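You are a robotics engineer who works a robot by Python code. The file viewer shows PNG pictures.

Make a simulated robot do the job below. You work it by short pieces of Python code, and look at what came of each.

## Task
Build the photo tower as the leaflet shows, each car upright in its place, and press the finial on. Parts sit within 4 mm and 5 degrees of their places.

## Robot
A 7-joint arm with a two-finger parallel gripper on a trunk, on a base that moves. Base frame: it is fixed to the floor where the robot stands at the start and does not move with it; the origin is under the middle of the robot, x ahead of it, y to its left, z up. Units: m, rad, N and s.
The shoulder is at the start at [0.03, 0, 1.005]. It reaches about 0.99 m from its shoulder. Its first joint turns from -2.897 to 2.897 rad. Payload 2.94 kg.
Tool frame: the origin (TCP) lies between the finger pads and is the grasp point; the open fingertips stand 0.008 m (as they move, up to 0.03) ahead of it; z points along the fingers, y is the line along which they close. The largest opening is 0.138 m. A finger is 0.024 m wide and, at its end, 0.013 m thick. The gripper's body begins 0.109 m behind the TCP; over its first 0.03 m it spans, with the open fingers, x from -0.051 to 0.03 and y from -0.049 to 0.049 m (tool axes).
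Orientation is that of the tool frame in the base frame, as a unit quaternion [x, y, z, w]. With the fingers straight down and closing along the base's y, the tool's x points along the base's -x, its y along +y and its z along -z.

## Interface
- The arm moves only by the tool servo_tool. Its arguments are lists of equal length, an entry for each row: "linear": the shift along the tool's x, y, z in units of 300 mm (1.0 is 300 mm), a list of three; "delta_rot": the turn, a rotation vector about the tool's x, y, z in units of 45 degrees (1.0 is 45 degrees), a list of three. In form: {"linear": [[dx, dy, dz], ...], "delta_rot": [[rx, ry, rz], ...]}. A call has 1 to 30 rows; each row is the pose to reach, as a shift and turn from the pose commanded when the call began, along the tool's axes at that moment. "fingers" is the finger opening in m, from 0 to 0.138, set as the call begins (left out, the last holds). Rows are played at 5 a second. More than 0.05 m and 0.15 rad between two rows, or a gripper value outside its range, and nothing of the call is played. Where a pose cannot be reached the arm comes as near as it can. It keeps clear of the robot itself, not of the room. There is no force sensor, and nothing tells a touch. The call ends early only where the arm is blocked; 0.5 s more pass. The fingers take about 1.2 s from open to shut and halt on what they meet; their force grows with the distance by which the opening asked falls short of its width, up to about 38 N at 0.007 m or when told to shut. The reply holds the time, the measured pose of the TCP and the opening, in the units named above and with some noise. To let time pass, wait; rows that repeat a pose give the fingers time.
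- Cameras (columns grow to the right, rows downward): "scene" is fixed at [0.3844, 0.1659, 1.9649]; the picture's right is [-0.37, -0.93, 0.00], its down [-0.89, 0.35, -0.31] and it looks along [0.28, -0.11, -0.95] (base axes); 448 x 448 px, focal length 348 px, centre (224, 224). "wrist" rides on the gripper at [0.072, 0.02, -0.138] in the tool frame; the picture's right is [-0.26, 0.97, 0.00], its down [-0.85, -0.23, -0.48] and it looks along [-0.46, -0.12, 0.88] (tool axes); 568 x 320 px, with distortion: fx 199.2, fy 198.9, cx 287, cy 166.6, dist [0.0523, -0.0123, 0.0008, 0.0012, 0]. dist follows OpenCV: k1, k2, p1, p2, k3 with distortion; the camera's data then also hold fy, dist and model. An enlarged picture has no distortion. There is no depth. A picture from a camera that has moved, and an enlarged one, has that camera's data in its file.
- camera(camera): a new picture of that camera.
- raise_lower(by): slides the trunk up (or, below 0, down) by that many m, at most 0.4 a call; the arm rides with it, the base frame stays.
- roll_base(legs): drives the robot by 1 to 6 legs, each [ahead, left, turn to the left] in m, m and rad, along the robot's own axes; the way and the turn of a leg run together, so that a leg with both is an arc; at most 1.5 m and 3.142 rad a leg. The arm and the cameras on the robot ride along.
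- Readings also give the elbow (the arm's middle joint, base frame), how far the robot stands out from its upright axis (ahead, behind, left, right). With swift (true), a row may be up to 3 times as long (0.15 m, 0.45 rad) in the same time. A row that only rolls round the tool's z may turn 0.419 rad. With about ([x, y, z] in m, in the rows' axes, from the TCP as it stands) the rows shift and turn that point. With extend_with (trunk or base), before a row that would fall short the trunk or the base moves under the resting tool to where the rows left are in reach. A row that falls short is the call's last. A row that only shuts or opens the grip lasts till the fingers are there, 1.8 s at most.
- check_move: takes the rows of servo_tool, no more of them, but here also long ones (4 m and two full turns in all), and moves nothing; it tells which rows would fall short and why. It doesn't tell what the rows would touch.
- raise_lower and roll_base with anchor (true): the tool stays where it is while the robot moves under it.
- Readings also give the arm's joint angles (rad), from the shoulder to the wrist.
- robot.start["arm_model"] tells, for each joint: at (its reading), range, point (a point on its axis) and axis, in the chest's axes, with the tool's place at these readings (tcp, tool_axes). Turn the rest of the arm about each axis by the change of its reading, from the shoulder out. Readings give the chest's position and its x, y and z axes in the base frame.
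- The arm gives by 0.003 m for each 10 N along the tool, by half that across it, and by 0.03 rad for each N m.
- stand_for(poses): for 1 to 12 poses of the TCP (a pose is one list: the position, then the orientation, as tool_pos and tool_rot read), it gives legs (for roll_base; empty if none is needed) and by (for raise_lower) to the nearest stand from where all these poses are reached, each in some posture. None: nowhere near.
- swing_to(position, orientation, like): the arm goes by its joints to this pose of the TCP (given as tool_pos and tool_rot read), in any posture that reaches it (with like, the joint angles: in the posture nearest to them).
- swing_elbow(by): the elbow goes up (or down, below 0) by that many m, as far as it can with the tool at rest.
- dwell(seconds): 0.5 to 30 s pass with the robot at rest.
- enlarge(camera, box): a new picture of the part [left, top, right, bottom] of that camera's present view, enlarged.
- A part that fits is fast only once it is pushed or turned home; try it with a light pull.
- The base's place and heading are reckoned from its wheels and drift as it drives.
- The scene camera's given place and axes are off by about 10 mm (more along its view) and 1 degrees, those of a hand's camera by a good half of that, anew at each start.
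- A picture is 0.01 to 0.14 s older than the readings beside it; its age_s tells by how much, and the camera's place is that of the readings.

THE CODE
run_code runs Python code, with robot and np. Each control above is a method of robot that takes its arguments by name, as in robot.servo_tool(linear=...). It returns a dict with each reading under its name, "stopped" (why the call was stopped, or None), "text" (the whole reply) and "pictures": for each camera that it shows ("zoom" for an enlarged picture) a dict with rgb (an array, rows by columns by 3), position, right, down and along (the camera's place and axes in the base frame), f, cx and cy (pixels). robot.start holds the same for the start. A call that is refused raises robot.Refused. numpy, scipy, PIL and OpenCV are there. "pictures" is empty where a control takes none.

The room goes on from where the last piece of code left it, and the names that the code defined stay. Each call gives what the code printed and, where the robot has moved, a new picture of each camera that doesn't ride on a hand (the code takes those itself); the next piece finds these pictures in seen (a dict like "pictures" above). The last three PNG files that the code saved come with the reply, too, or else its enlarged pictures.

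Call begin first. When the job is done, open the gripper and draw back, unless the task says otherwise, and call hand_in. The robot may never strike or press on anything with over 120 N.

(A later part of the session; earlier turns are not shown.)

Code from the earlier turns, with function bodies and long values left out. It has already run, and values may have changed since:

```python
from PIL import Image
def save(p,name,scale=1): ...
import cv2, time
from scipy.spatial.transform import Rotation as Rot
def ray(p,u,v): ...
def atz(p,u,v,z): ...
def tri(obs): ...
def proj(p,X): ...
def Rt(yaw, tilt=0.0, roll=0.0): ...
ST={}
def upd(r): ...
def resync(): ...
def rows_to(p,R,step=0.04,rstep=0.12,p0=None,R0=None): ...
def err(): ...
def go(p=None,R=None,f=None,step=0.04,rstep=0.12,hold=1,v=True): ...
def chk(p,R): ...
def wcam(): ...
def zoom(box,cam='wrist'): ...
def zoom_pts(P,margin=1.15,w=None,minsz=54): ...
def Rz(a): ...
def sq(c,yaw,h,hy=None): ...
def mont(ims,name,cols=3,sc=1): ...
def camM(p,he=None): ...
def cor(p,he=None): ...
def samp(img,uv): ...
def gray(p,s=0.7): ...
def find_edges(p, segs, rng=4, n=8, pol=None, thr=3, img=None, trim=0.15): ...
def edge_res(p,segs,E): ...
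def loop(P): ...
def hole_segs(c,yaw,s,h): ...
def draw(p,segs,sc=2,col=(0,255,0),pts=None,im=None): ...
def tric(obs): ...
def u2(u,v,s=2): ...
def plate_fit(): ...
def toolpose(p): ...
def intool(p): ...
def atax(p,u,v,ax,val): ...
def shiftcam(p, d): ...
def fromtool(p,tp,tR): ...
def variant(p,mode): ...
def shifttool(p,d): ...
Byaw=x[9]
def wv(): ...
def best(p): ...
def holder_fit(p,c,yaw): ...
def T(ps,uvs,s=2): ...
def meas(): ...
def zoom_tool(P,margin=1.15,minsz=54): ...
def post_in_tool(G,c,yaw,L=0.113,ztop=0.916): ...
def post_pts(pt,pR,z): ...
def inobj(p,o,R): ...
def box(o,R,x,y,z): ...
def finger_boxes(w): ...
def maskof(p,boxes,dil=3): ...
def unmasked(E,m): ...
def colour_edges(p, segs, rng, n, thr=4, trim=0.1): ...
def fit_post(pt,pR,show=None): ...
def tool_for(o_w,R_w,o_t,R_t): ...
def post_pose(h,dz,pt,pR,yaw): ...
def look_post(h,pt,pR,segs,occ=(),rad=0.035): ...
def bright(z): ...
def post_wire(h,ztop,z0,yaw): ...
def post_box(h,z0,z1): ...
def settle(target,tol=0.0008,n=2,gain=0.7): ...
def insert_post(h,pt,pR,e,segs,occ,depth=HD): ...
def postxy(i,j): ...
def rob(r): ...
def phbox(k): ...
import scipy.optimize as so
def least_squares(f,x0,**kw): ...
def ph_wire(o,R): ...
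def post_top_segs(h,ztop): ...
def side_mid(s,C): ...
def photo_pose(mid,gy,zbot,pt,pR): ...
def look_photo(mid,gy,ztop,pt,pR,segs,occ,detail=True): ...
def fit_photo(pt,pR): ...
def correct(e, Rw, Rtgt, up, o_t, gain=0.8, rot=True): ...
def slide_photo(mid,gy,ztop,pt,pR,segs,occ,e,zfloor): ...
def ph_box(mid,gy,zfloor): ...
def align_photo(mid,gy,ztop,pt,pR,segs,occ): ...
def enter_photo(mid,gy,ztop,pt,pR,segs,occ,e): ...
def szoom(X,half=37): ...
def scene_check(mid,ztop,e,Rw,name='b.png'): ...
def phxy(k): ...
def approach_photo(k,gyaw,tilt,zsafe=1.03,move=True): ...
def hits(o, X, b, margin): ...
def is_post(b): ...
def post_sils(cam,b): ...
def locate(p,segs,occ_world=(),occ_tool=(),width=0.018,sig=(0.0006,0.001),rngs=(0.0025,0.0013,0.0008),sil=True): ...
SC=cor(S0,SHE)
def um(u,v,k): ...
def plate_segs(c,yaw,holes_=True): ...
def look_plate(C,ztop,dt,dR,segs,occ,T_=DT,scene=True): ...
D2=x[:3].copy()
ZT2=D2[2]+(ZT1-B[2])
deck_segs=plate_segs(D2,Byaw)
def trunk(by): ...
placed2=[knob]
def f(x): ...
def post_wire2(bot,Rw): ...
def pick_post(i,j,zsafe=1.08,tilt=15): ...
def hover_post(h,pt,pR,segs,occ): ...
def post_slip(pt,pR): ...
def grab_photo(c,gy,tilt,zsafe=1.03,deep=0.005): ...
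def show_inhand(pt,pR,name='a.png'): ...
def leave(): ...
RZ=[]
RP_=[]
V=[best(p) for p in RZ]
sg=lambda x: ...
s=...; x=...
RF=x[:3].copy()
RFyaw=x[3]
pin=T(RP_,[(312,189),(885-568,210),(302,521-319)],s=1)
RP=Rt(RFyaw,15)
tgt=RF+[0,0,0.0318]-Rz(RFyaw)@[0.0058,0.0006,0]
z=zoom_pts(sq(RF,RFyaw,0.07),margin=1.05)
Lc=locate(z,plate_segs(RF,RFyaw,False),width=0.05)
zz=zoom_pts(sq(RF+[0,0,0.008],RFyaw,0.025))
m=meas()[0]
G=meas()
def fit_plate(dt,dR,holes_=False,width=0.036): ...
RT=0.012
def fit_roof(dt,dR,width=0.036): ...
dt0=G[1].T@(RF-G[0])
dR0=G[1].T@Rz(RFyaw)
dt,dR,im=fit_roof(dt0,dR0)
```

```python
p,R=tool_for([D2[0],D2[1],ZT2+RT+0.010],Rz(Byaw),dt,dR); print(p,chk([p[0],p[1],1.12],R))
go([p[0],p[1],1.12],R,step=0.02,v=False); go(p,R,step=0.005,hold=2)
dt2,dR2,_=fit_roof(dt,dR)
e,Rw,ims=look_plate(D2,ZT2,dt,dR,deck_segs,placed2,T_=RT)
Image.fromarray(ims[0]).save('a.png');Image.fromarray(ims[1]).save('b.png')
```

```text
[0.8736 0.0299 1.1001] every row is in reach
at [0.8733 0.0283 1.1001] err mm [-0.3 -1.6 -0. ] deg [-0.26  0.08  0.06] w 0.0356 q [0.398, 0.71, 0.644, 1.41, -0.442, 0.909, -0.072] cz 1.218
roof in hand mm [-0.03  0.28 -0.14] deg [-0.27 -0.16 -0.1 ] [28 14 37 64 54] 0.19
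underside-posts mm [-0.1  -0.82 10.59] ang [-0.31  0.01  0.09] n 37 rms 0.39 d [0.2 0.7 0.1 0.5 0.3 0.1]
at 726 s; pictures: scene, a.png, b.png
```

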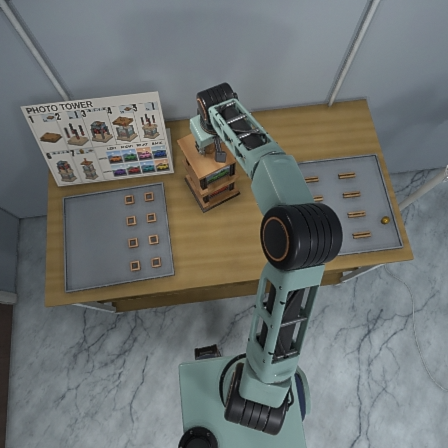

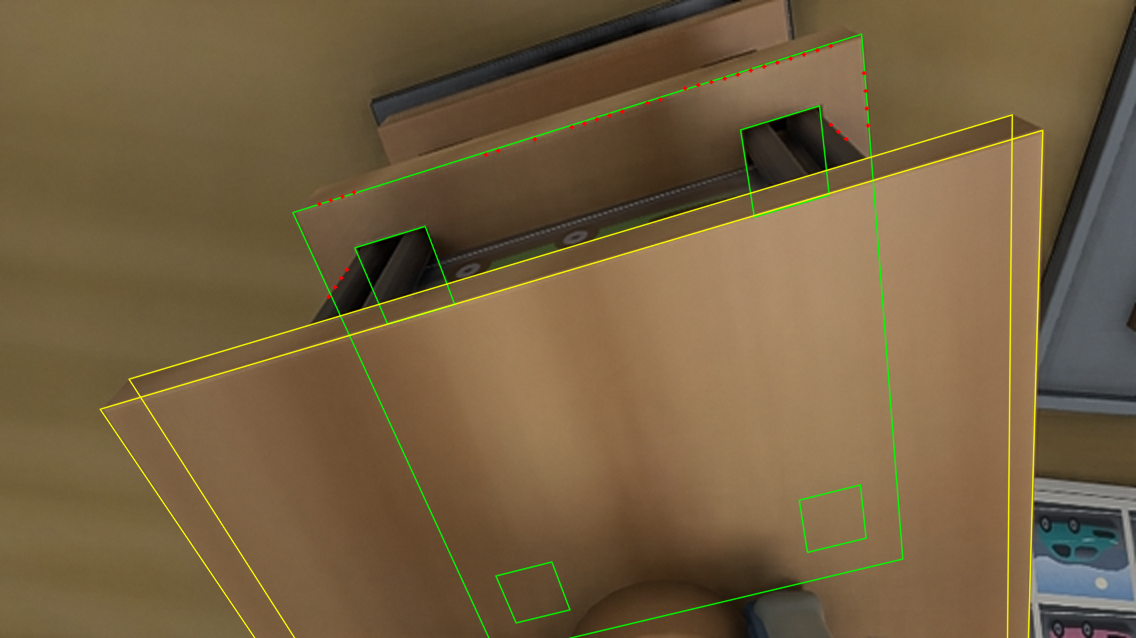

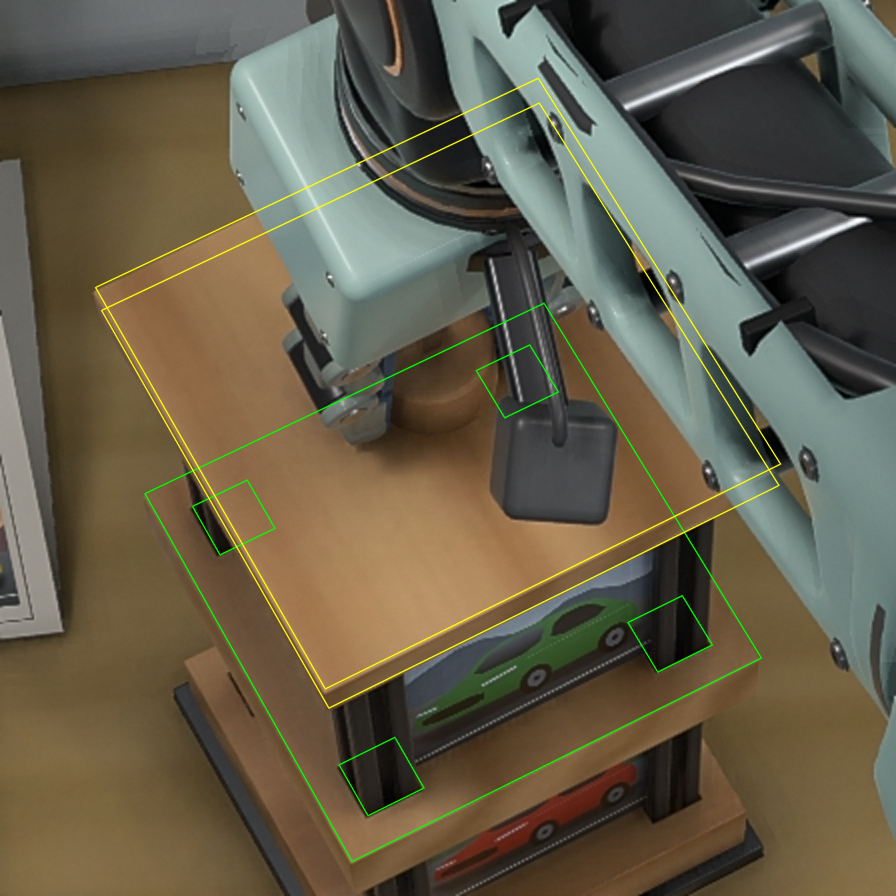

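```python
dt=(dt+dt2)/2; dR=Rot.from_matrix(np.array([dR,dR2])).mean().as_matrix()
und=dt+dR@[0,0,-RT]
e,Rw,ims=look_plate(D2,ZT2,dt,dR,deck_segs,placed2,T_=RT,scene=False)
correct(e,Rw,Rz(Byaw),0.0025,und)
for k in range(4):
    e,Rw,ims=look_plate(D2,ZT2,dt,dR,deck_segs,placed2,T_=RT,scene=False)
    if np.abs(Rz(Byaw).T@e)[:2].max()<0.0005: break
    correct(e,Rw,Rz(Byaw),0.0025,und,gain=0.5,rot=False)
for k in range(5):
    go(ST['cp']-np.r_[e[:2]*0.3,0.002],step=0.001,hold=2)
    dt2,dR2,_=fit_roof(dt,dR)
    e,Rw,ims=look_plate(D2,ZT2,dt2,dR2,deck_segs,placed2,T_=RT)
    if ST['p'][2]-ST['cp'][2]>0.003: break
Image.fromarray(ims[0]).save('a.png');Image.fromarray(ims[1]).save('b.png')
```

```text
underside-posts mm [-0.1  -0.71 10.51] ang [-0.44 -0.07  0.04] n 38 rms 0.4 d [0.2 0.7 0.1 0.5 0.3 0.1]
underside-posts mm [-0.08  1.01  2.26] ang [ 0.22  0.2  -0.01] n 45 rms 0.45 d [-0.  -1.  -0.4 -0.4  0.2  0.4]
underside-posts mm [-0.14  0.12  3.11] ang [ 0.2   0.2  -0.07] n 32 rms 0.45 d [ 0.2 -0.3 -0.1  0.   0.2  0.3]
at [0.873  0.0299 1.0916] err mm [-0.9  0.3  1.3] deg [-0.03  0.13  0.06] w 0.0356 q [0.398, 0.728, 0.641, 1.408, -0.438, 0.901, -0.077] cz 1.218
roof in hand mm [-0.01  0.16 -0.11] deg [-0.17 -0.05 -0.05] [26 14 38 64 53] 0.17
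underside-posts mm [0.2  0.05 0.84] ang [ 0.06  0.14 -0.13] n 35 rms 0.48 d [ 0.8 -0.1 -0.4 -0.1 -0.1  0.5]
at [0.8733 0.0285 1.0886] err mm [-0.5 -1.1  0.3] deg [-0.04  0.24  0.06] w 0.0356 q [0.4, 0.728, 0.641, 1.414, -0.438, 0.895, -0.077] cz 1.218
roof in hand mm [ 0.02  0.19 -0.12] deg [-0.2  -0.09 -0.04] [27 14 38 64 57] 0.24
underside-posts mm [-0.86 -0.46 -1.33] ang [ 0.1   0.09 -0.  ] n 36 rms 0.42 d [0.2 0.3 0.2 0.1 0.2 0.3]
at [0.8739 0.0302 1.0878] err mm [-0.1  0.4  1.5] deg [-0.03  0.13  0.06] w 0.0356 q [0.398, 0.73, 0.639, 1.417, -0.44, 0.89, -0.075] cz 1.218
roof in hand mm [ 0.03  0.21 -0.13] deg [-0.25 -0.1  -0.05] [27 14 39 64 55] 0.23
underside-posts mm [-0.6   0.13 -2.56] ang [ 0.02  0.09 -0.03] n 36 rms 0.42 d [ 0.1 -0.6 -0.4 -0.2  0.2  0.5]
at [0.8738 0.0298 1.0864] err mm [-0.4  0.   2.1] deg [-0.03  0.13  0.06] w 0.0356 q [0.396, 0.733, 0.637, 1.417, -0.44, 0.887, -0.073] cz 1.218
roof in hand mm [ 0.02  0.21 -0.13] deg [-0.26 -0.09 -0.06] [27 14 40 64 57] 0.25
underside-posts mm [-0.2   0.17 -4.74] ang [-0.02  0.14 -0.05] n 38 rms 0.41 d [-0.3 -0.2 -0.2 -0.1  0.3  0.4]
at [0.8739 0.0298 1.0861] err mm [-0.4  0.1  3.8] deg [0.07 0.25 0.07] w 0.0356 q [0.398, 0.735, 0.637, 1.419, -0.44, 0.883, -0.075] cz 1.218
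roof in hand mm [ 0.02  0.18 -0.12] deg [-0.17 -0.18 -0.03] [28 14 39 64 57] 0.23
underside-posts mm [ 0.06  0.2  -4.91] ang [ 0.22 -0.15  0.01] n 35 rms 0.46 d [ 0.1  0.2 -0.3  0.1  0.2  0.4]
at 733 s; pictures: scene, a.png, b.png
```

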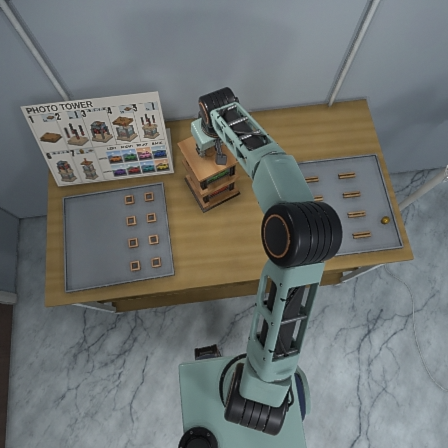

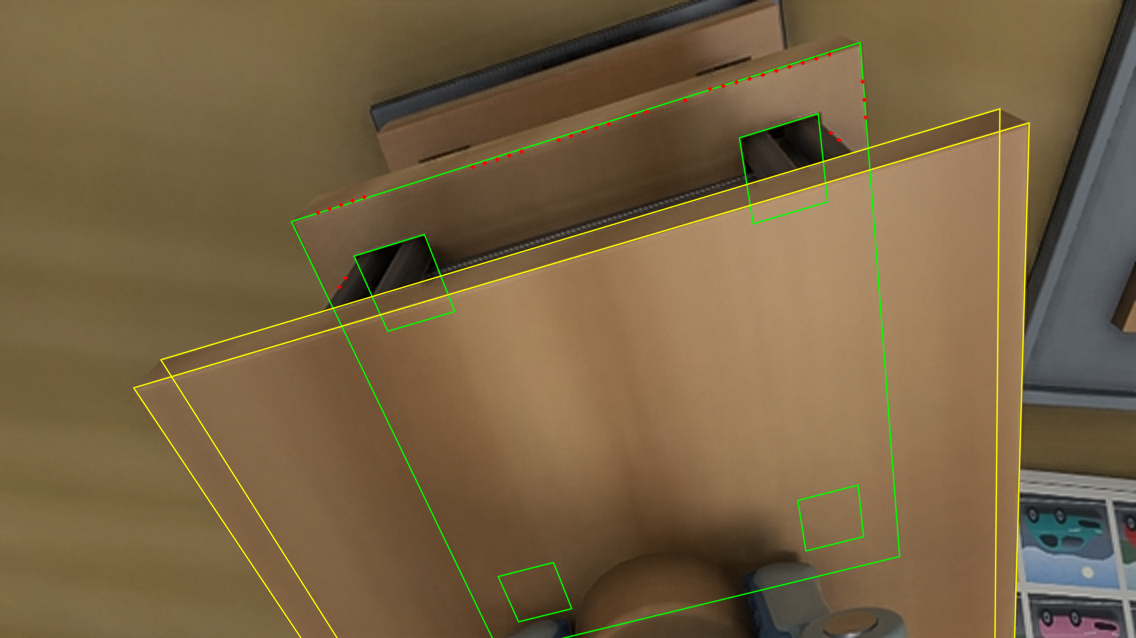

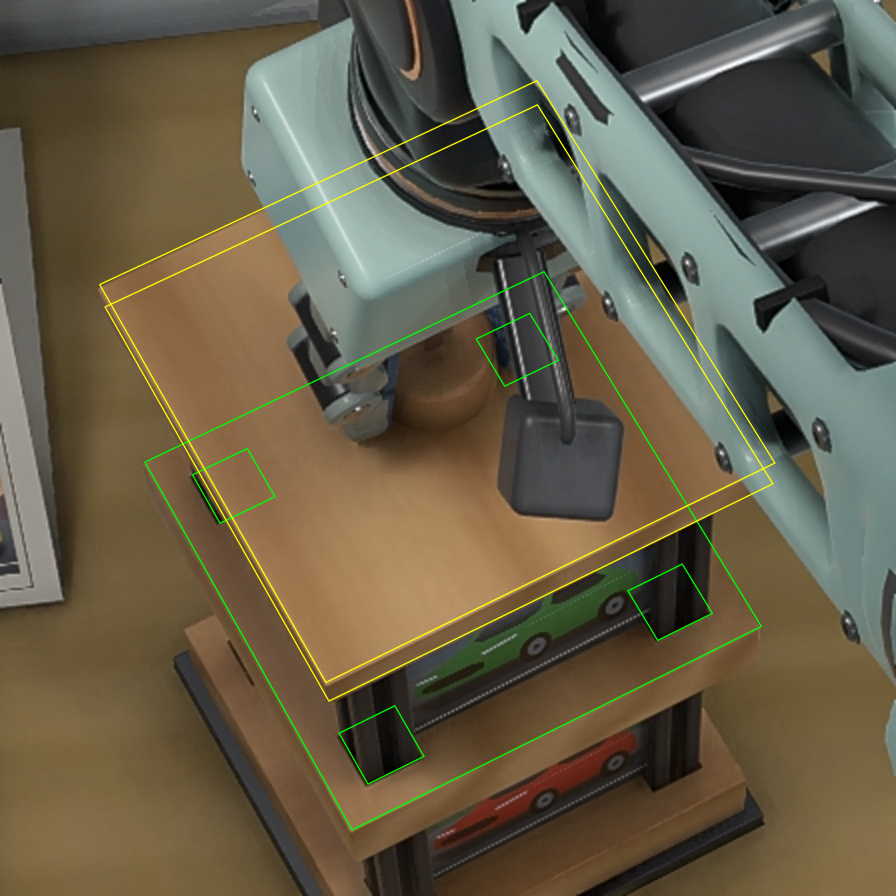

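```python
upd(robot.dwell(seconds=0.5)); print(ST['r']['t'],ST['p'],ST['cp'],ST['r']['gripper_width'])
assert np.linalg.norm(ST['p']-[0.8739,0.0298,1.0861])<0.003 and abs(ST['r']['gripper_width']-0.0356)<0.002
go(ST['cp']+[0,0,0.003],step=0.002,v=False)
go(f=0.055,hold=4,v=False); go(ST['cp']+[0,0,0.055],step=0.01,v=False)
R3=np.array([D2[0],D2[1],ZT2-0.0049+RT]); RV=[]; PV_=[]
for pos,yaw,tilt in [([0.86,0.03,1.14],7,15),([0.87,0.02,1.14],60,15),([0.87,0.04,1.14],-50,15),([0.86,0.025,1.13],0,35)]:
    t=chk(pos,Rt(yaw,tilt))
    if t!='every row is in reach': print('skip',t); continue
    go(pos,Rt(yaw,tilt),f=0.1,hold=3,v=False); RV.append(zoom_pts(sq(R3,Byaw,0.07),margin=1.1)); PV_.append(zoom_pts(sq(R3+[0,0,0.02],Byaw,0.015),margin=1.1))
V=[best(p) for p in RV]; x=np.r_[R3,Byaw,0,0]
def sg(x):
    R=Rz(x[3])@Rot.from_rotvec(np.radians([x[4],x[5],0])).as_matrix(); return x[:3]+np.array(plate_segs(np.zeros(3),0,False))@R.T
for rg in(4,2.5,2):
    Es=[unmasked(colour_edges(p,sg(x),rg,20,thr=2.5),maskof(intool(q),finger_boxes(0.1))) for p,q in zip(V,RV)]
    s=least_squares(lambda y:np.concatenate([0.5*rob(edge_res(shiftcam(p,y[6+3*k:9+3*k]),sg(y[:6]),E)) for k,(p,E) in enumerate(zip(V,Es))]+[y[6:]/0.0005]),np.r_[x,np.zeros(3*len(V))],x_scale=[1e-3]*3+[1]*3+[1e-3]*3*len(V)); x=s.x[:6]
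print(x,R3,s.x[6:]*1000)
R3fit=x.copy()
mont([draw(v,sg(x),sc=1) for v in V],'a.png',2)
mont([draw(best(p),loop(sq(x[:3]+[0,0,0.0276],Byaw,0.003)),sc=1) for p in PV_],'b.png',2)
```

```text
733.7 [0.8738 0.0298 1.0861] [0.8743 0.0297 1.0823] 0.0356
[ 0.8782  0.0301  1.052   6.845  -0.0045 -0.0166] [0.8787 0.0299 1.0518] [-0.1772 -0.4193 -0.3532  0.284  -0.3247 -0.1303 -0.147   0.2723  0.3702  0.0402  0.4717  0.1134]
at 747 s; pictures: scene, a.png, b.png
```

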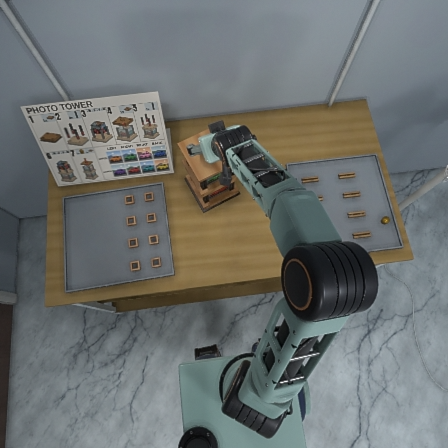

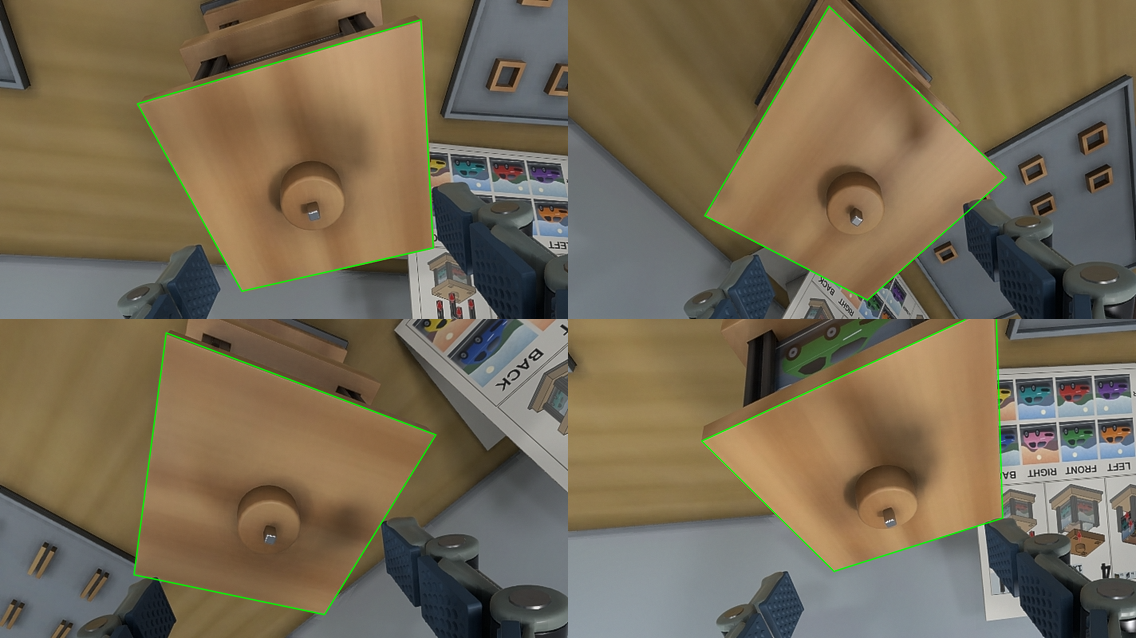

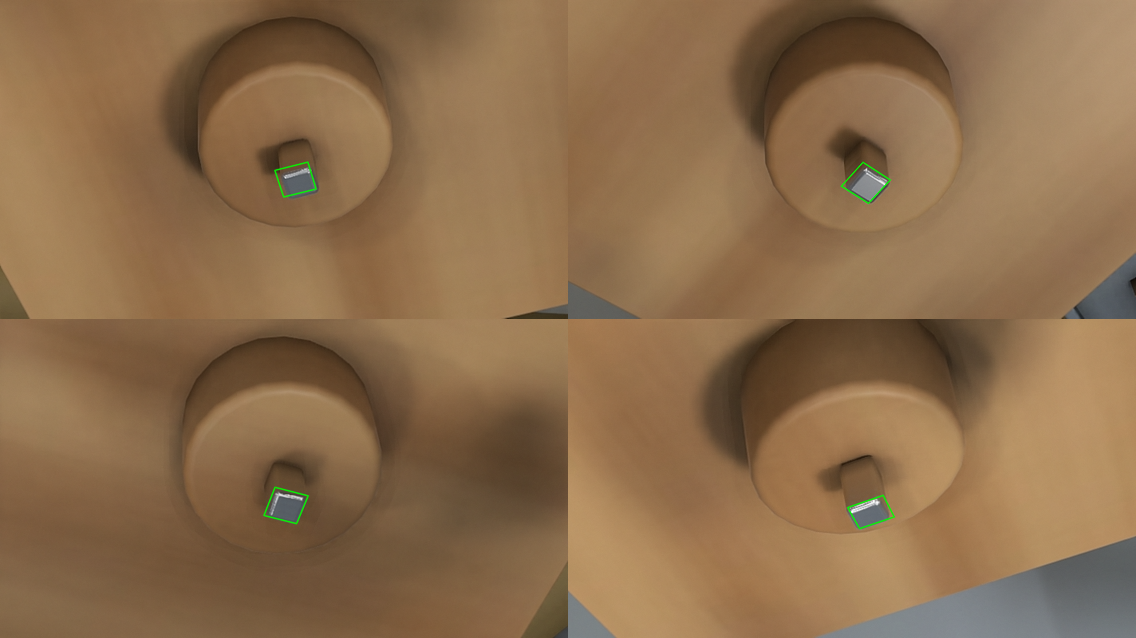

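```python
R3=R3fit[:3].copy(); R3yaw=R3fit[3]
go([0.80,-0.02,1.15],Rt(0,20),v=False); go([0.68,-0.22,1.08],Rt(-30,15),f=0.1,v=False)
FN=np.array([0.531,-0.471,0.82]); NZ=[]
for pos,yaw,tilt in [([0.54,-0.44,0.92],-66,10),([0.525,-0.455,0.90],-66,45),([0.52,-0.47,0.91],-10,25),([0.535,-0.45,0.91],-115,25)]:
    t=chk(pos,Rt(yaw,tilt))
    if t!='every row is in reach': print('skip',t); continue
    go(pos,Rt(yaw,tilt),hold=3); NZ.append(zoom_pts(np.r_[sq(FN-[0,0,0.015],0,0.014),sq(FN+[0,0,0.02],0,0.014)],margin=1.1))
mont(NZ,'a.png',2)
```

```text
at [ 0.5372 -0.4417  0.9238] err mm [-2.8 -1.7  3.8] deg [0.07 0.25 0.23] w 0.1001 q [1.031, 1.028, 0.274, 1.229, -0.347, 0.754, 0.225] cz 1.218
at [ 0.5234 -0.4546  0.9031] err mm [-1.6  0.4  3.1] deg [-0.4   0.26  0.07] w 0.1001 q [0.681, 0.965, -0.286, 1.799, -0.312, -0.417, 0.485] cz 1.2189
at [ 0.5189 -0.4688  0.9131] err mm [-1.1  1.2  3.1] deg [-0.12  0.09 -0.02] w 0.1001 q [1.602, 1.431, 1.185, 1.159, -0.984, 0.934, -0.724] cz 1.2135
at [ 0.5336 -0.4478  0.9144] err mm [-1.4  2.2  4.4] deg [-0.41  0.1   0.15] w 0.1001 q [1.0, 1.063, 0.436, 1.314, -1.093, 0.845, 1.71] cz 1.213
at 761 s; pictures: scene, a.png
```

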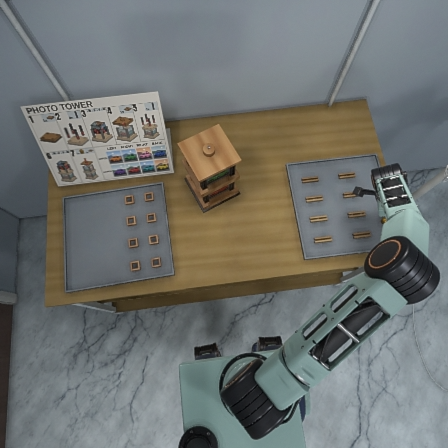

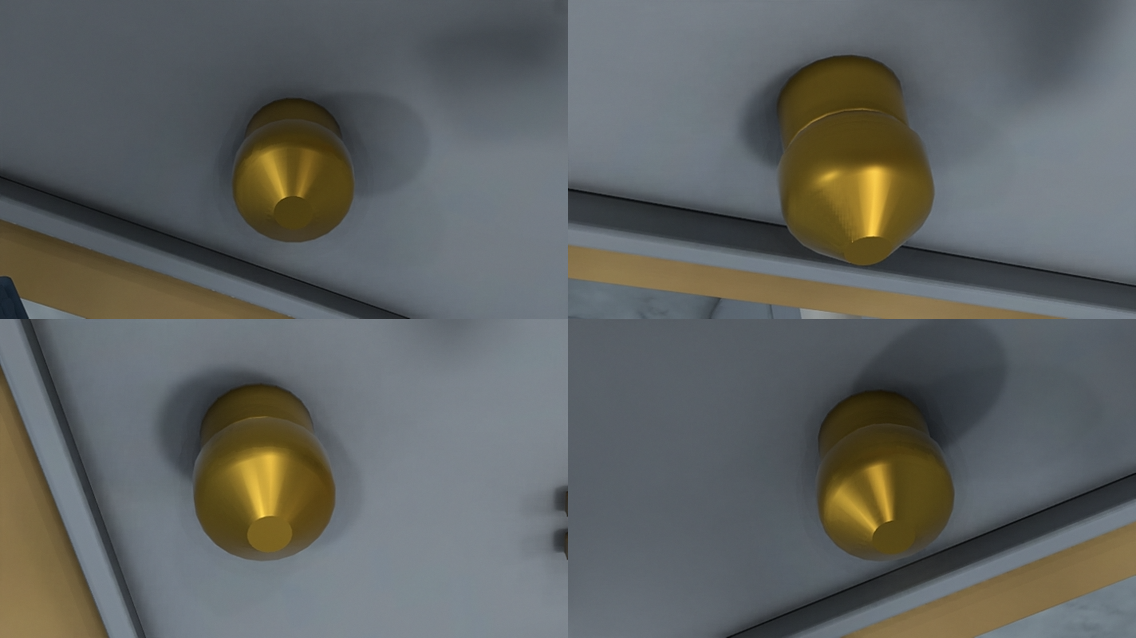

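```python
ft=T(NZ,[(292.5,212.5),(872-568,250),(270,534-319),(893.5-568,537.5-319)],s=1)
V=[best(p) for p in NZ]
def circ(c,r,n=48): 
    a=np.linspace(0,2*np.pi,n,endpoint=False); return np.array(c)+r*np.stack([np.cos(a),np.sin(a),0*a],1)
def yellow_mask(p):
    a=p['rgb'].astype(float); return ((a[...,0]-a[...,2])>0.45*a[...,0])
prof0=np.array([[0.0115,-0.036],[0.0115,-0.024],[0.0135,-0.016],[0.0128,-0.011],[0.004,0]])
def hullres(p,top,prof,pts,R=np.eye(3)):
    uv=np.concatenate([proj(p,top+circ([0,0,z],r)@R.T) for r,z in prof]).astype(np.float32); hl=cv2.convexHull(uv)
    return np.array([cv2.pointPolygonTest(hl,(float(u),float(v)),True) for u,v in pts])
def outline(p,top,R=np.eye(3)):
    m=yellow_mask(p).astype(np.uint8); m=cv2.morphologyEx(m,cv2.MORPH_OPEN,np.ones((3,3),np.uint8)); n,lab=cv2.connectedComponents(m)
    u,v=proj(p,top+R@[0,0,-0.015])[0].astype(int); cn=max(cv2.findContours((lab==lab[v,u]).astype(np.uint8),cv2.RETR_EXTERNAL,cv2.CHAIN_APPROX_NONE)[0],key=len)
    return cv2.convexHull(cn)[:,0].astype(float)
use=[0,2,3]; O=[outline(V[k],ft) for k in use]
def mkprof(x): return np.array([[x[0],x[1]],[x[2],x[3]],[x[4],x[5]],[0.004,0]])
x=np.array([0.0115,-0.036,0.0135,-0.016,0.0128,-0.011])
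s=least_squares(lambda y:np.concatenate([hullres(shiftcam(V[k],np.r_[y[6+2*i:8+2*i],0]),ft,mkprof(y[:6]),o)-0.5 for i,(k,o) in enumerate(zip(use,O))]+[y[6:]/0.0002,(y[:6]-x)/0.003]),np.r_[x,np.zeros(6)],x_scale=1e-3,diff_step=None,jac=lambda d:so.approx_fprime(d,lambda dd:(lambda y:np.concatenate([hullres(shiftcam(V[k],np.r_[y[6+2*i:8+2*i],0]),ft,mkprof(y[:6]),o)-0.5 for i,(k,o) in enumerate(zip(use,O))]+[y[6:]/0.0002,(y[:6]-x)/0.003]))(np.r_[x,np.zeros(6)]+dd),2e-5))
print(s.x*1000,np.std(s.fun)); prof=mkprof(s.x[:6])
def fin_wire(top,R=np.eye(3),pr=None):
    W=[]
    for r,z in (prof if pr is None else pr): W+=loop(top+circ([0,0,z],r,32)@R.T)
    return W
mont([draw(v,fin_wire(ft),sc=1) for v in V],'a.png',2)
```

```text
[ 0.5324 -0.4771  0.836 ] [0.43 0.55 0.6  0.16]
[  9.2547 -30.218   12.6337 -15.7143  12.3113  -8.9057  -0.2045   2.5748   1.4692  -0.6919  -0.4227  -0.7141] 3.542884683408536
at 761 s; pictures: a.png
```

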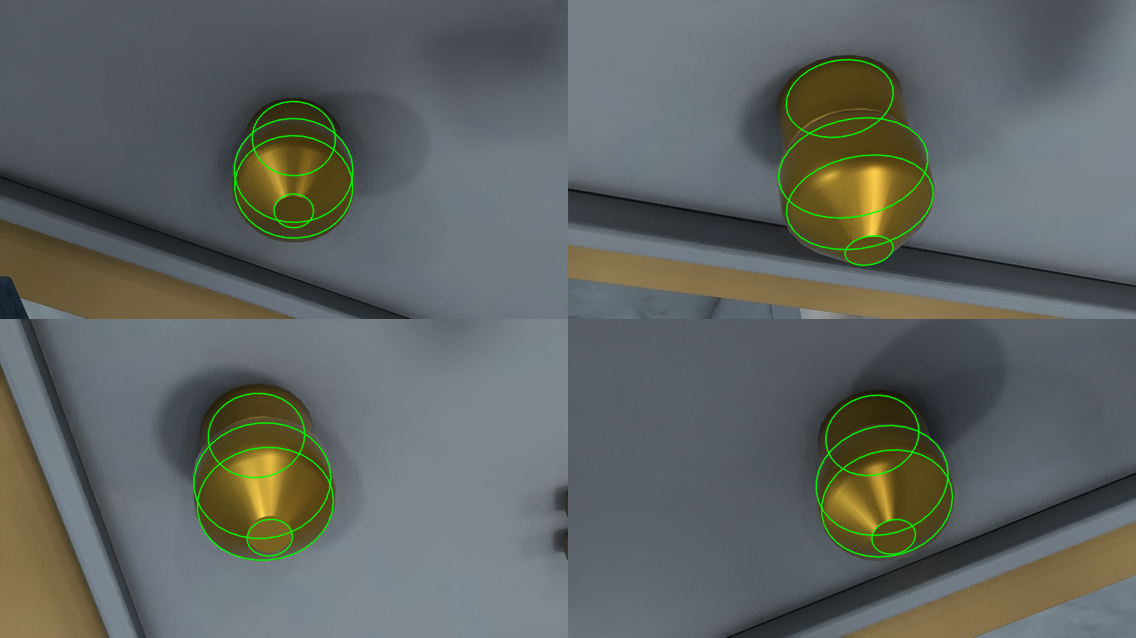

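```python
prof=np.array([[0.011,-0.031],[0.011,-0.019],[0.013,-0.012],[0.004,0]])
mont([draw(v,fin_wire(ft),sc=1) for v in V],'a.png',2)
FG=-66; RP=Rt(FG,10)
tgt=ft+[0,0,0.008]-Rz(FG)@[0.0035,0.0006,0]
go([0.535,-0.46,0.92],RP,f=0.045,v=False); print(chk(tgt,RP))
go(tgt+[0,0,0.03],RP,hold=2); off=meas()[0]-ST['cp']; print(off*1000)
go(tgt-off,RP,step=0.008,hold=2)
print((settle(tgt,tol=0.0006,n=3)*1000).round(1))
z=zoom_pts(np.r_[sq(ft-[0,0,0.031],0,0.022),sq(ft,0,0.022)],margin=1.1)
Image.fromarray(draw(best(z),fin_wire(ft))).save('b.png')
```

```text
every row is in reach
at [ 0.5293 -0.4745  0.8771] err mm [-1.1 -0.4  3.1] deg [-0.27  0.32 -0.11] w 0.0443 q [1.271, 1.304, 0.789, 1.051, -0.972, 0.935, 0.447] cz 1.2146
[-1.6927 -0.5659  3.4413]
at [ 0.5295 -0.4731  0.8443] err mm [-2.6  0.4  3.7] deg [-0.27  0.32 -0.11] w 0.0443 q [1.251, 1.354, 0.757, 1.028, -0.981, 0.89, 0.452] cz 1.2146
[0.3 0.2 1. ]
at 766 s; pictures: scene, a.png, b.png
```

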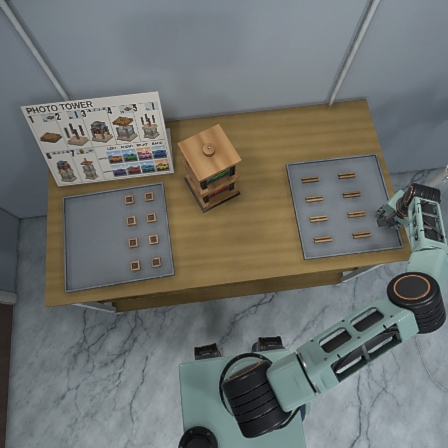

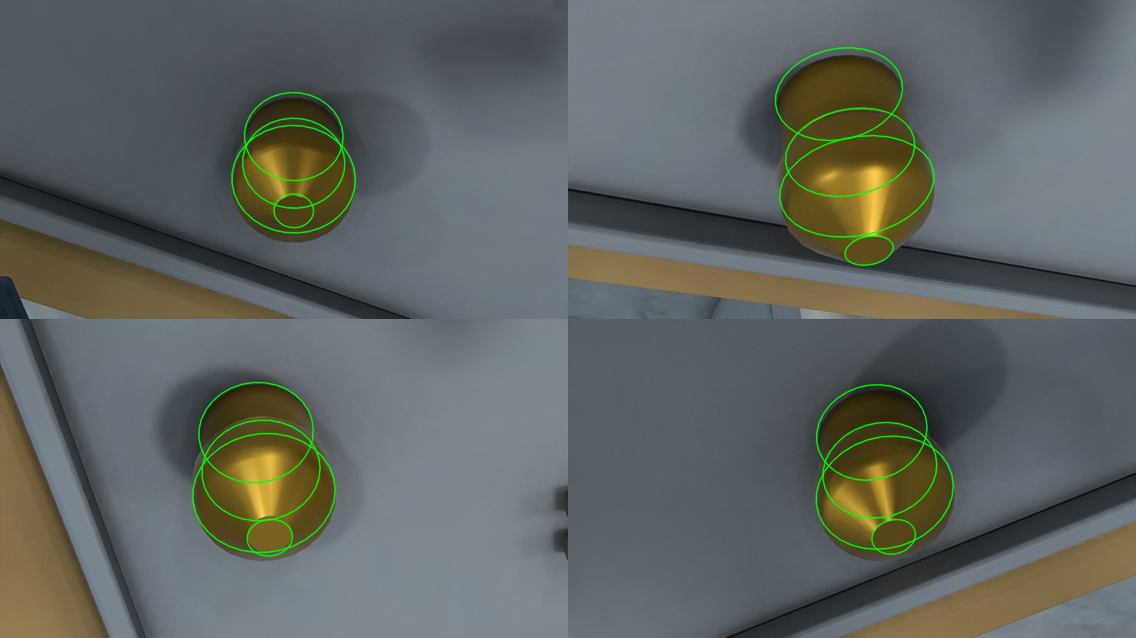

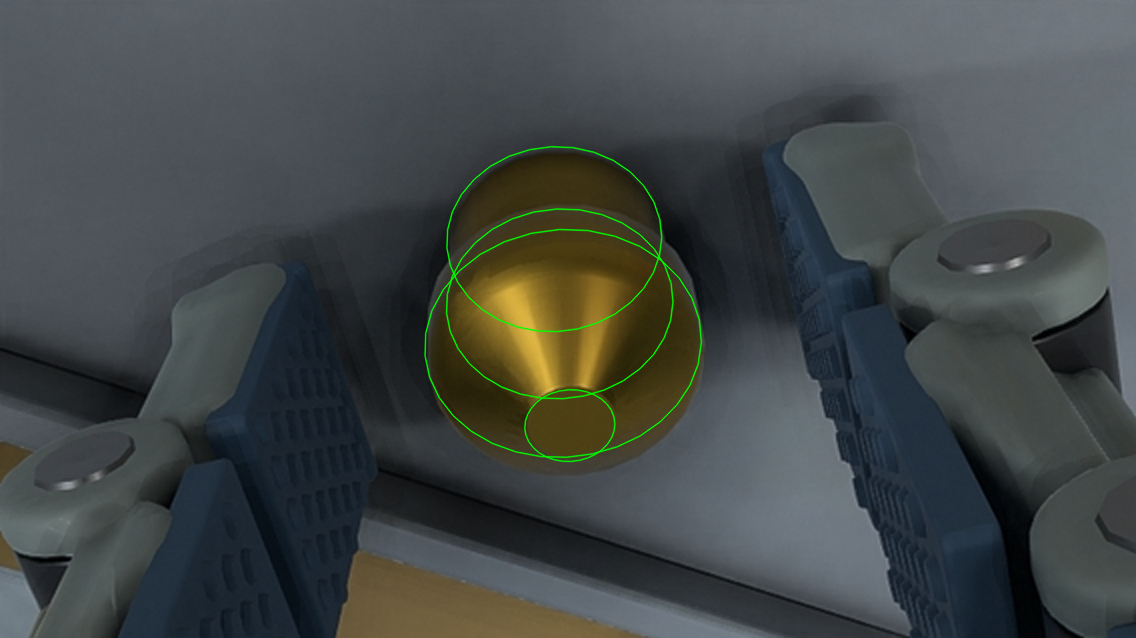

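```python
prof=np.array([[0.011,-0.030],[0.011,-0.018],[0.0128,-0.0135],[0.013,-0.0105],[0.004,0]])
go(f=0.0,hold=10); G=meas()
nt=G[1].T@(ft-G[0]); nR=G[1].T@Rz(-14.4)
def fin_view(nt,nR):
    z=zoom_tool(nt+np.r_[sq([0,0,-0.03],0,0.014),sq([0,0,0],0,0.014)]@nR.T,margin=1.15); return z
z0=fin_view(nt,nR)
go(ST['cp']+[0,0,0.016],step=0.003,v=False); go(ST['cp']+[0,0,0.08],step=0.02,v=False)
go([0.66,-0.16,1.02],Rt(-45,10),step=0.03,hold=3)
z1=fin_view(nt,nR)
mont([draw(intool(z0),fin_wire(nt,nR)),draw(intool(z1),fin_wire(nt,nR))],'a.png',1,0.8); save(z1,'b.png',2)
```

```text
at [ 0.5312 -0.4736  0.8444] err mm [-1.7  0.1  4.2] deg [-0.36  0.38 -0.12] w 0.0259 q [1.248, 1.358, 0.757, 1.021, -0.979, 0.894, 0.449] cz 1.2146
at [ 0.6583 -0.1576  1.0241] err mm [-1.7  2.4  4.1] deg [-0.41  0.11 -0.02] w 0.0 q [1.157, 0.737, 1.014, 1.876, -0.925, 0.855, 0.84] cz 1.213
at 774 s; pictures: scene, a.png, b.png
```

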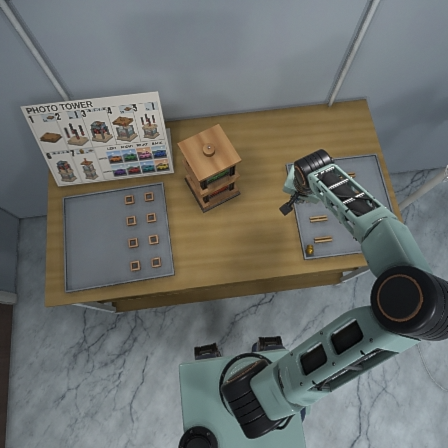

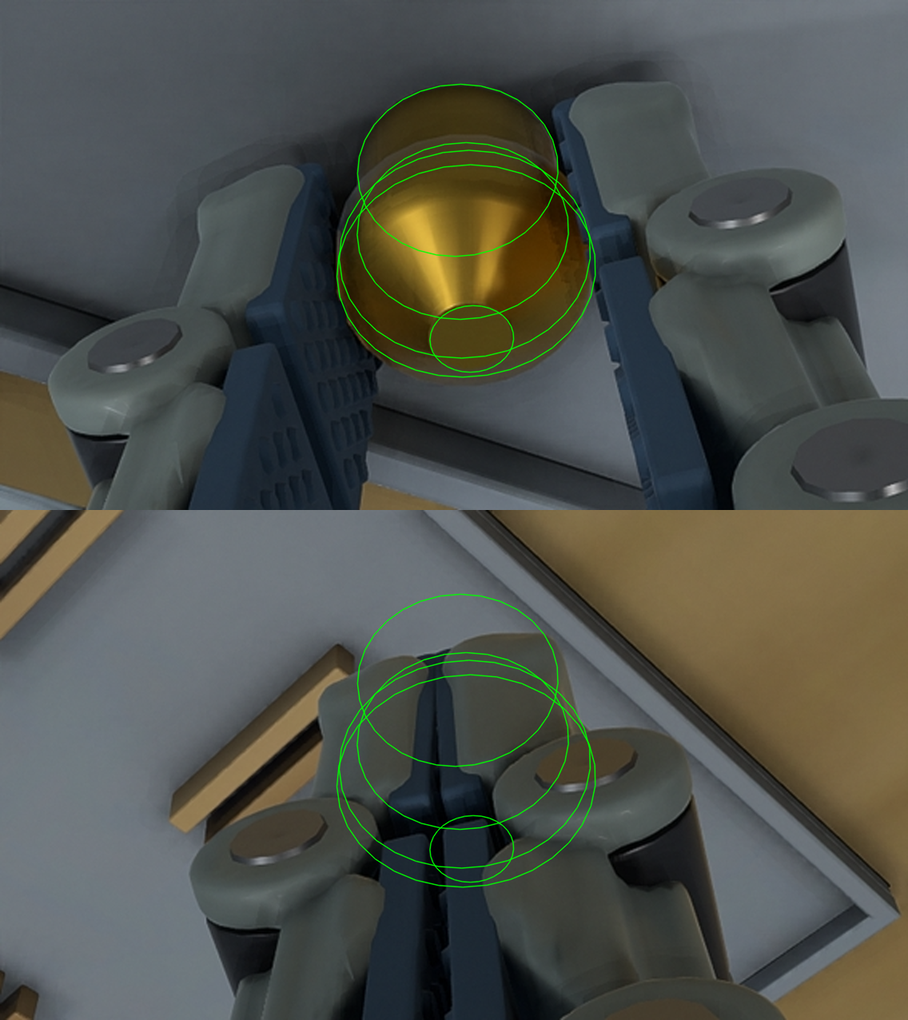

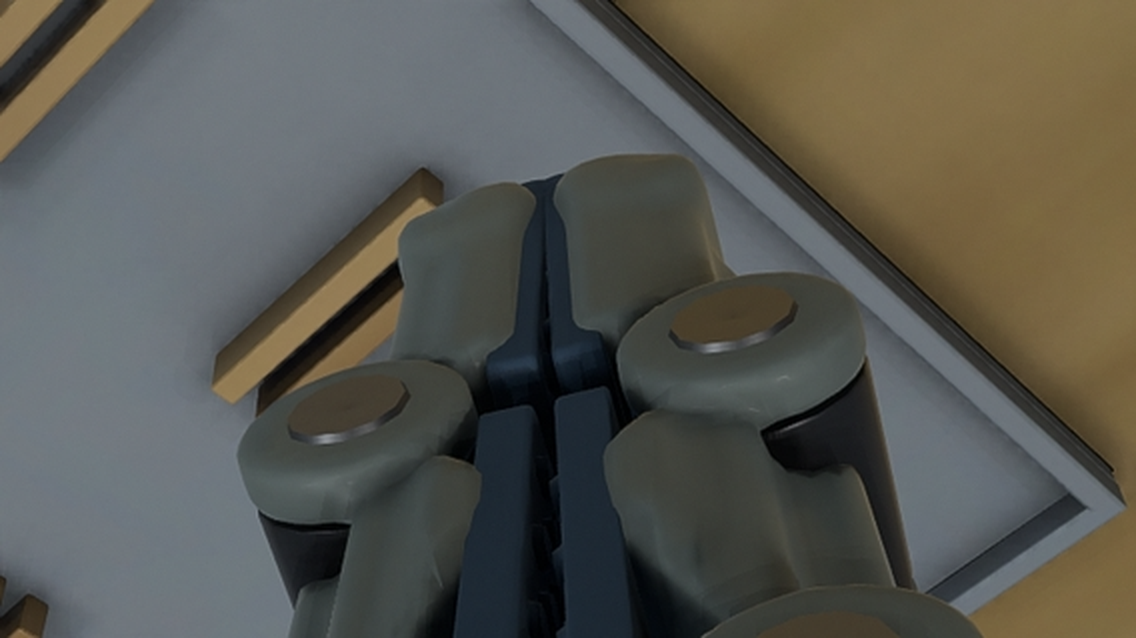

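```python
FN=atz(SC,310,250,0.816); print(FN)
s=szoom(FN); save(s,'a.png',2); SF=s
print(ST['r']['text'])
```

```text
[ 0.5339 -0.191   0.816 ]
t: 774.4
tool_pos: [0.6583, -0.1576, 1.0241]
tool_rot: [0.381, 0.92, -0.037, 0.081]
gripper_width: 0.0
joint angles: [1.157, 0.737, 1.014, 1.876, -0.925, 0.855, 0.84]
elbow: [0.3274, -0.0867, 1.4695]
joints allow a turn about the tool's z of: [3.665, -4.014]
trunk travel left (down, up): [-0.434, 0.02]
robot x, y, heading: [0.2235, 0.1708, -0.253]
stands out: [0.535, 0.283, 0.283, 0.29]
chest position: [0.2256, 0.1696, 1.213]
chest axes: [[0.9685, -0.249, 0.0], [0.249, 0.9685, -0.0002], [0.0001, 0.0002, 1.0]]
at 774 s; pictures: a.png
```

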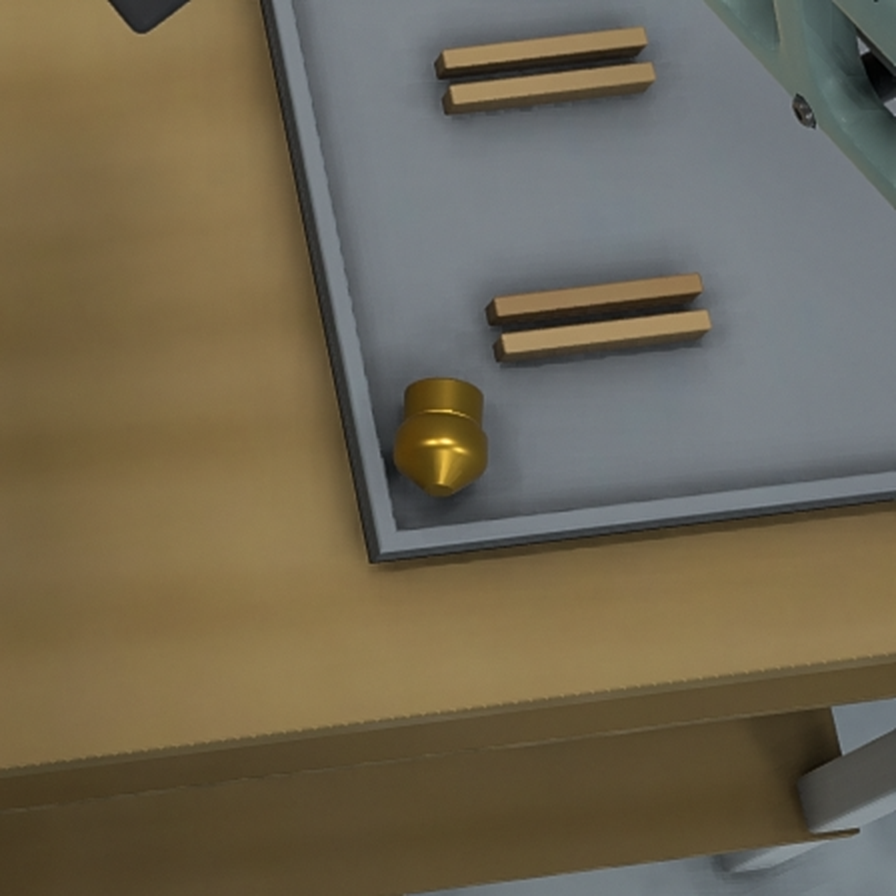

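```python
NZ=[]
for pos,yaw,tilt in [([0.56,-0.19,0.93],-20,5),([0.55,-0.19,0.92],-110,15),([0.58,-0.20,0.92],-160,15),([0.62,-0.22,0.87],-200,30)]:
    t=chk(pos,Rt(yaw,tilt))
    if t!='every row is in reach': print('skip',t); continue
    go(pos,Rt(yaw,tilt),f=0.1,hold=3); NZ.append(zoom_pts(sq(FN,0,0.022),margin=1.1))
mont(NZ,'a.png',2); save({'rgb':bright(NZ[-1])},'b.png',2)
```

```text
at [ 0.5579 -0.1901  0.9331] err mm [-2.1 -0.1  3.1] deg [-0.39  0.06  0.04] w 0.1001 q [1.388, 0.911, 0.977, 1.995, -1.093, 0.773, 0.328] cz 1.2139
at [ 0.5493 -0.1897  0.9219] err mm [-0.7  0.3  1.9] deg [-0.25  0.12 -0.06] w 0.1001 q [0.948, 0.726, 0.569, 2.046, -1.14, 0.681, 2.145] cz 1.2147
at [ 0.5794 -0.1992  0.923 ] err mm [-0.6  0.8  3. ] deg [-0.14  0.49 -0.13] w 0.1001 q [0.82, 0.853, 0.496, 1.71, -0.763, 0.956, 2.641] cz 1.2147
at [ 0.6184 -0.2193  0.8737] err mm [-1.6  0.7  3.7] deg [-0.15  0.27  0.14] w 0.1001 q [0.607, 1.272, 0.318, 0.969, -0.475, 1.471, 2.986] cz 1.2107
at 784 s; pictures: scene, a.png, b.png
```

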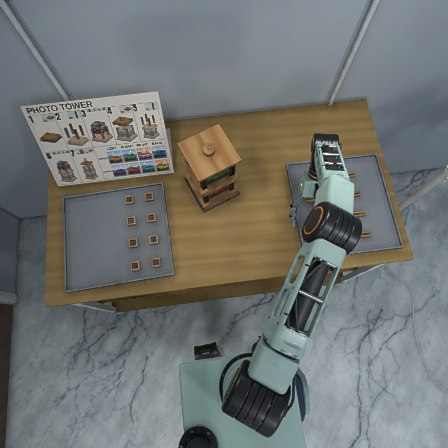

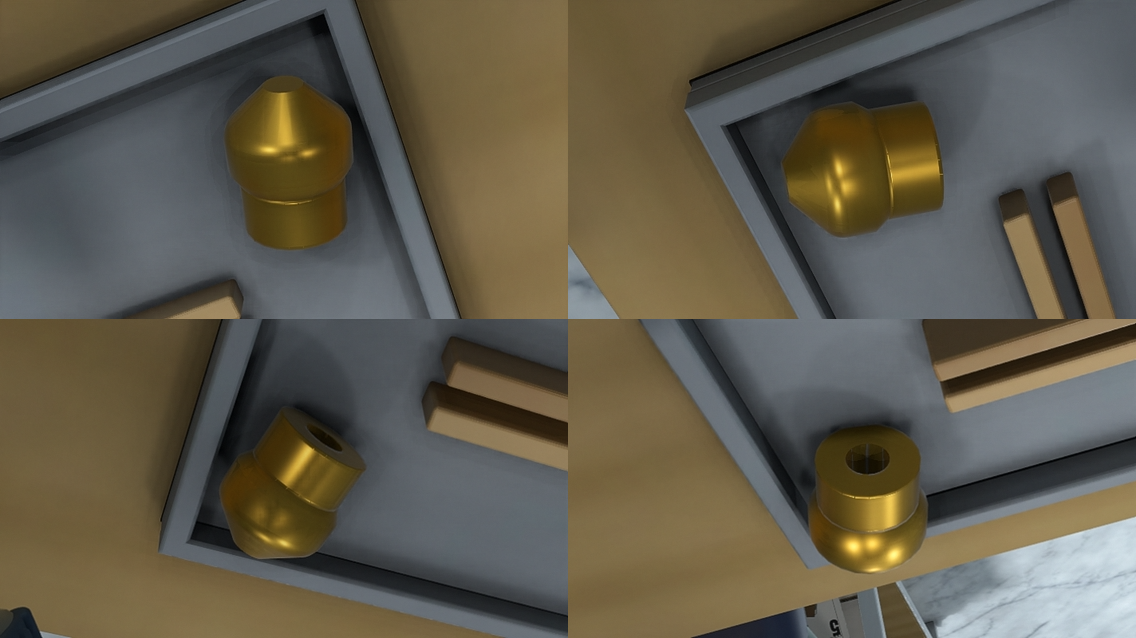

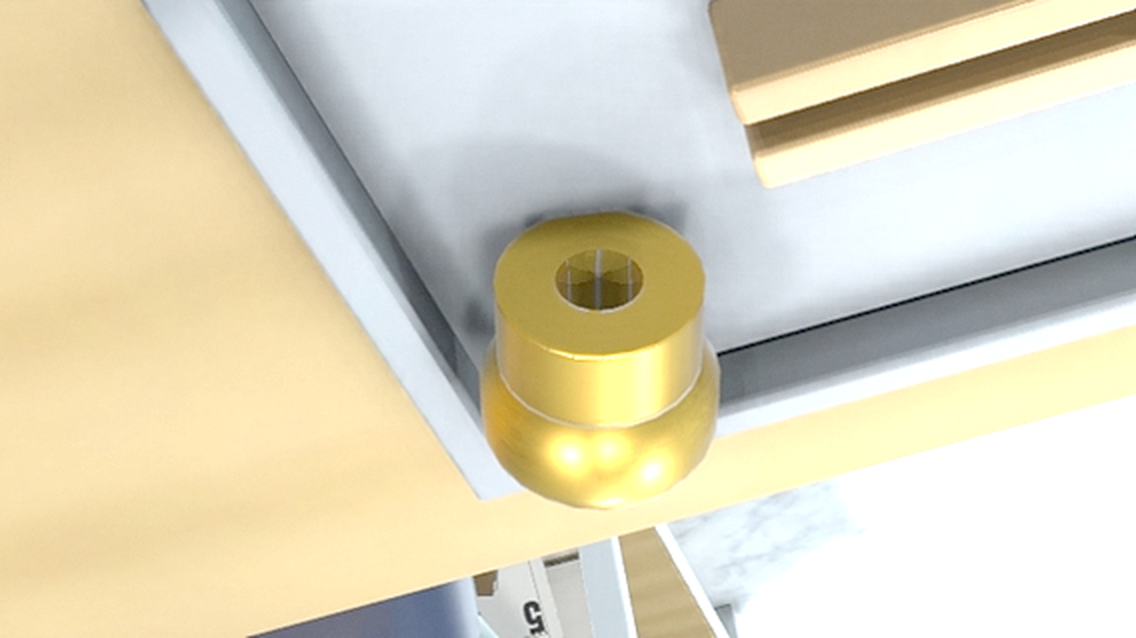

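```python
V=[best(p) for p in NZ]
sock=T(NZ[2:],[(325,439-319),(868-568,459-319)],s=1)
tip,_e=tri([(V[0],283,84),(SF,*u2(441,490)),(V[1],790-568,181)]); print(tip,_e,np.linalg.norm(tip-sock))
ax=(tip-sock)/np.linalg.norm(tip-sock); print(ax,np.degrees(np.arctan2(-ax[1],-ax[0])),np.degrees(np.arcsin(ax[2])))
print('rim inner top corner'); rim=T(NZ[:3],[(326,9),(722-568,124),(191,538-319)],s=1)
def frame_from_axis(a):
    y=np.cross(a,[0,0,1.]); y=y/np.linalg.norm(y) if np.linalg.norm(y)>1e-6 else np.array([0,1.,0]); return np.stack([np.cross(y,a),y,a],1)
FR=frame_from_axis(ax); ftop=(tip+sock)/2+0.015*ax
prof=np.array([[0.011,-0.030],[0.011,-0.019],[0.012,-0.018],[0.013,-0.0105],[0.004,0]])
mont([draw(v,fin_wire(ftop,FR),sc=1) for v in V],'a.png',2)
bulb=ftop-0.0115*ax; print('bulb',bulb,'to left rim',(rim-bulb)@[0.249,0.968,0],'to near rim',(bulb-rim)@[0.968,-0.249,0])
```

```text
[ 0.547  -0.1982  0.8178] [0.08 0.08]
[ 0.5212 -0.1835  0.8196] [0.0003831302042126369, 5.7526482963419926e-05, 0.00036631970556722475] 0.02968687538092746
[-0.8662  0.4957  0.0625] -29.78069518919315 3.5834415898673195
rim inner top corner
[ 0.5156 -0.1695  0.8119] [0.4  0.25 0.64]
bulb [ 0.5311 -0.1891  0.8189] to left rim 0.015189789819842495 to near rim 0.019867715793867844
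at 784 s; pictures: a.png
```

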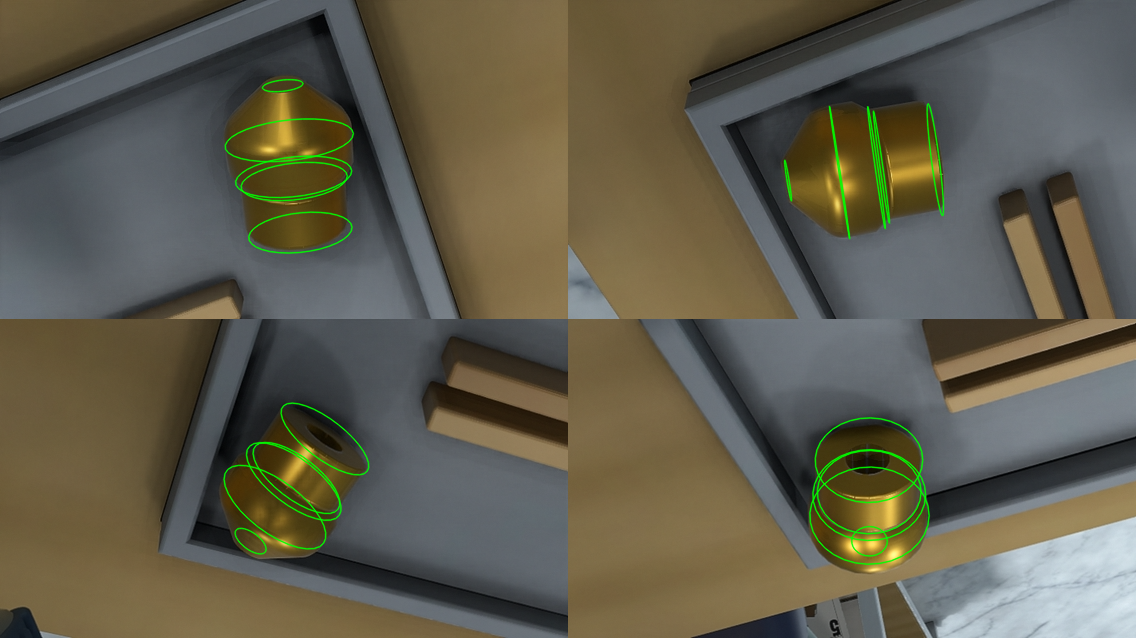

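```python
import inspect
p=wv()
print(ST['r']['text'])
```

```text
t: 783.8
tool_pos: [0.6184, -0.2193, 0.8737]
tool_rot: [0.951, -0.167, -0.257, -0.043]
gripper_width: 0.1001
joint angles: [0.607, 1.272, 0.318, 0.969, -0.475, 1.471, 2.986]
elbow: [0.4945, -0.1006, 1.2853]
joints allow a turn about the tool's z of: [0.524, -6.283]
trunk travel left (down, up): [-0.434, 0.02]
robot x, y, heading: [0.2235, 0.1708, -0.253]
stands out: [0.669, 0.283, 0.283, 0.355]
chest position: [0.2245, 0.1698, 1.2107]
chest axes: [[0.9685, -0.249, -0.0001], [0.249, 0.9685, 0.0], [0.0001, 0.0, 1.0]]
at 784 s; pictures: none, as the robot has not moved
```

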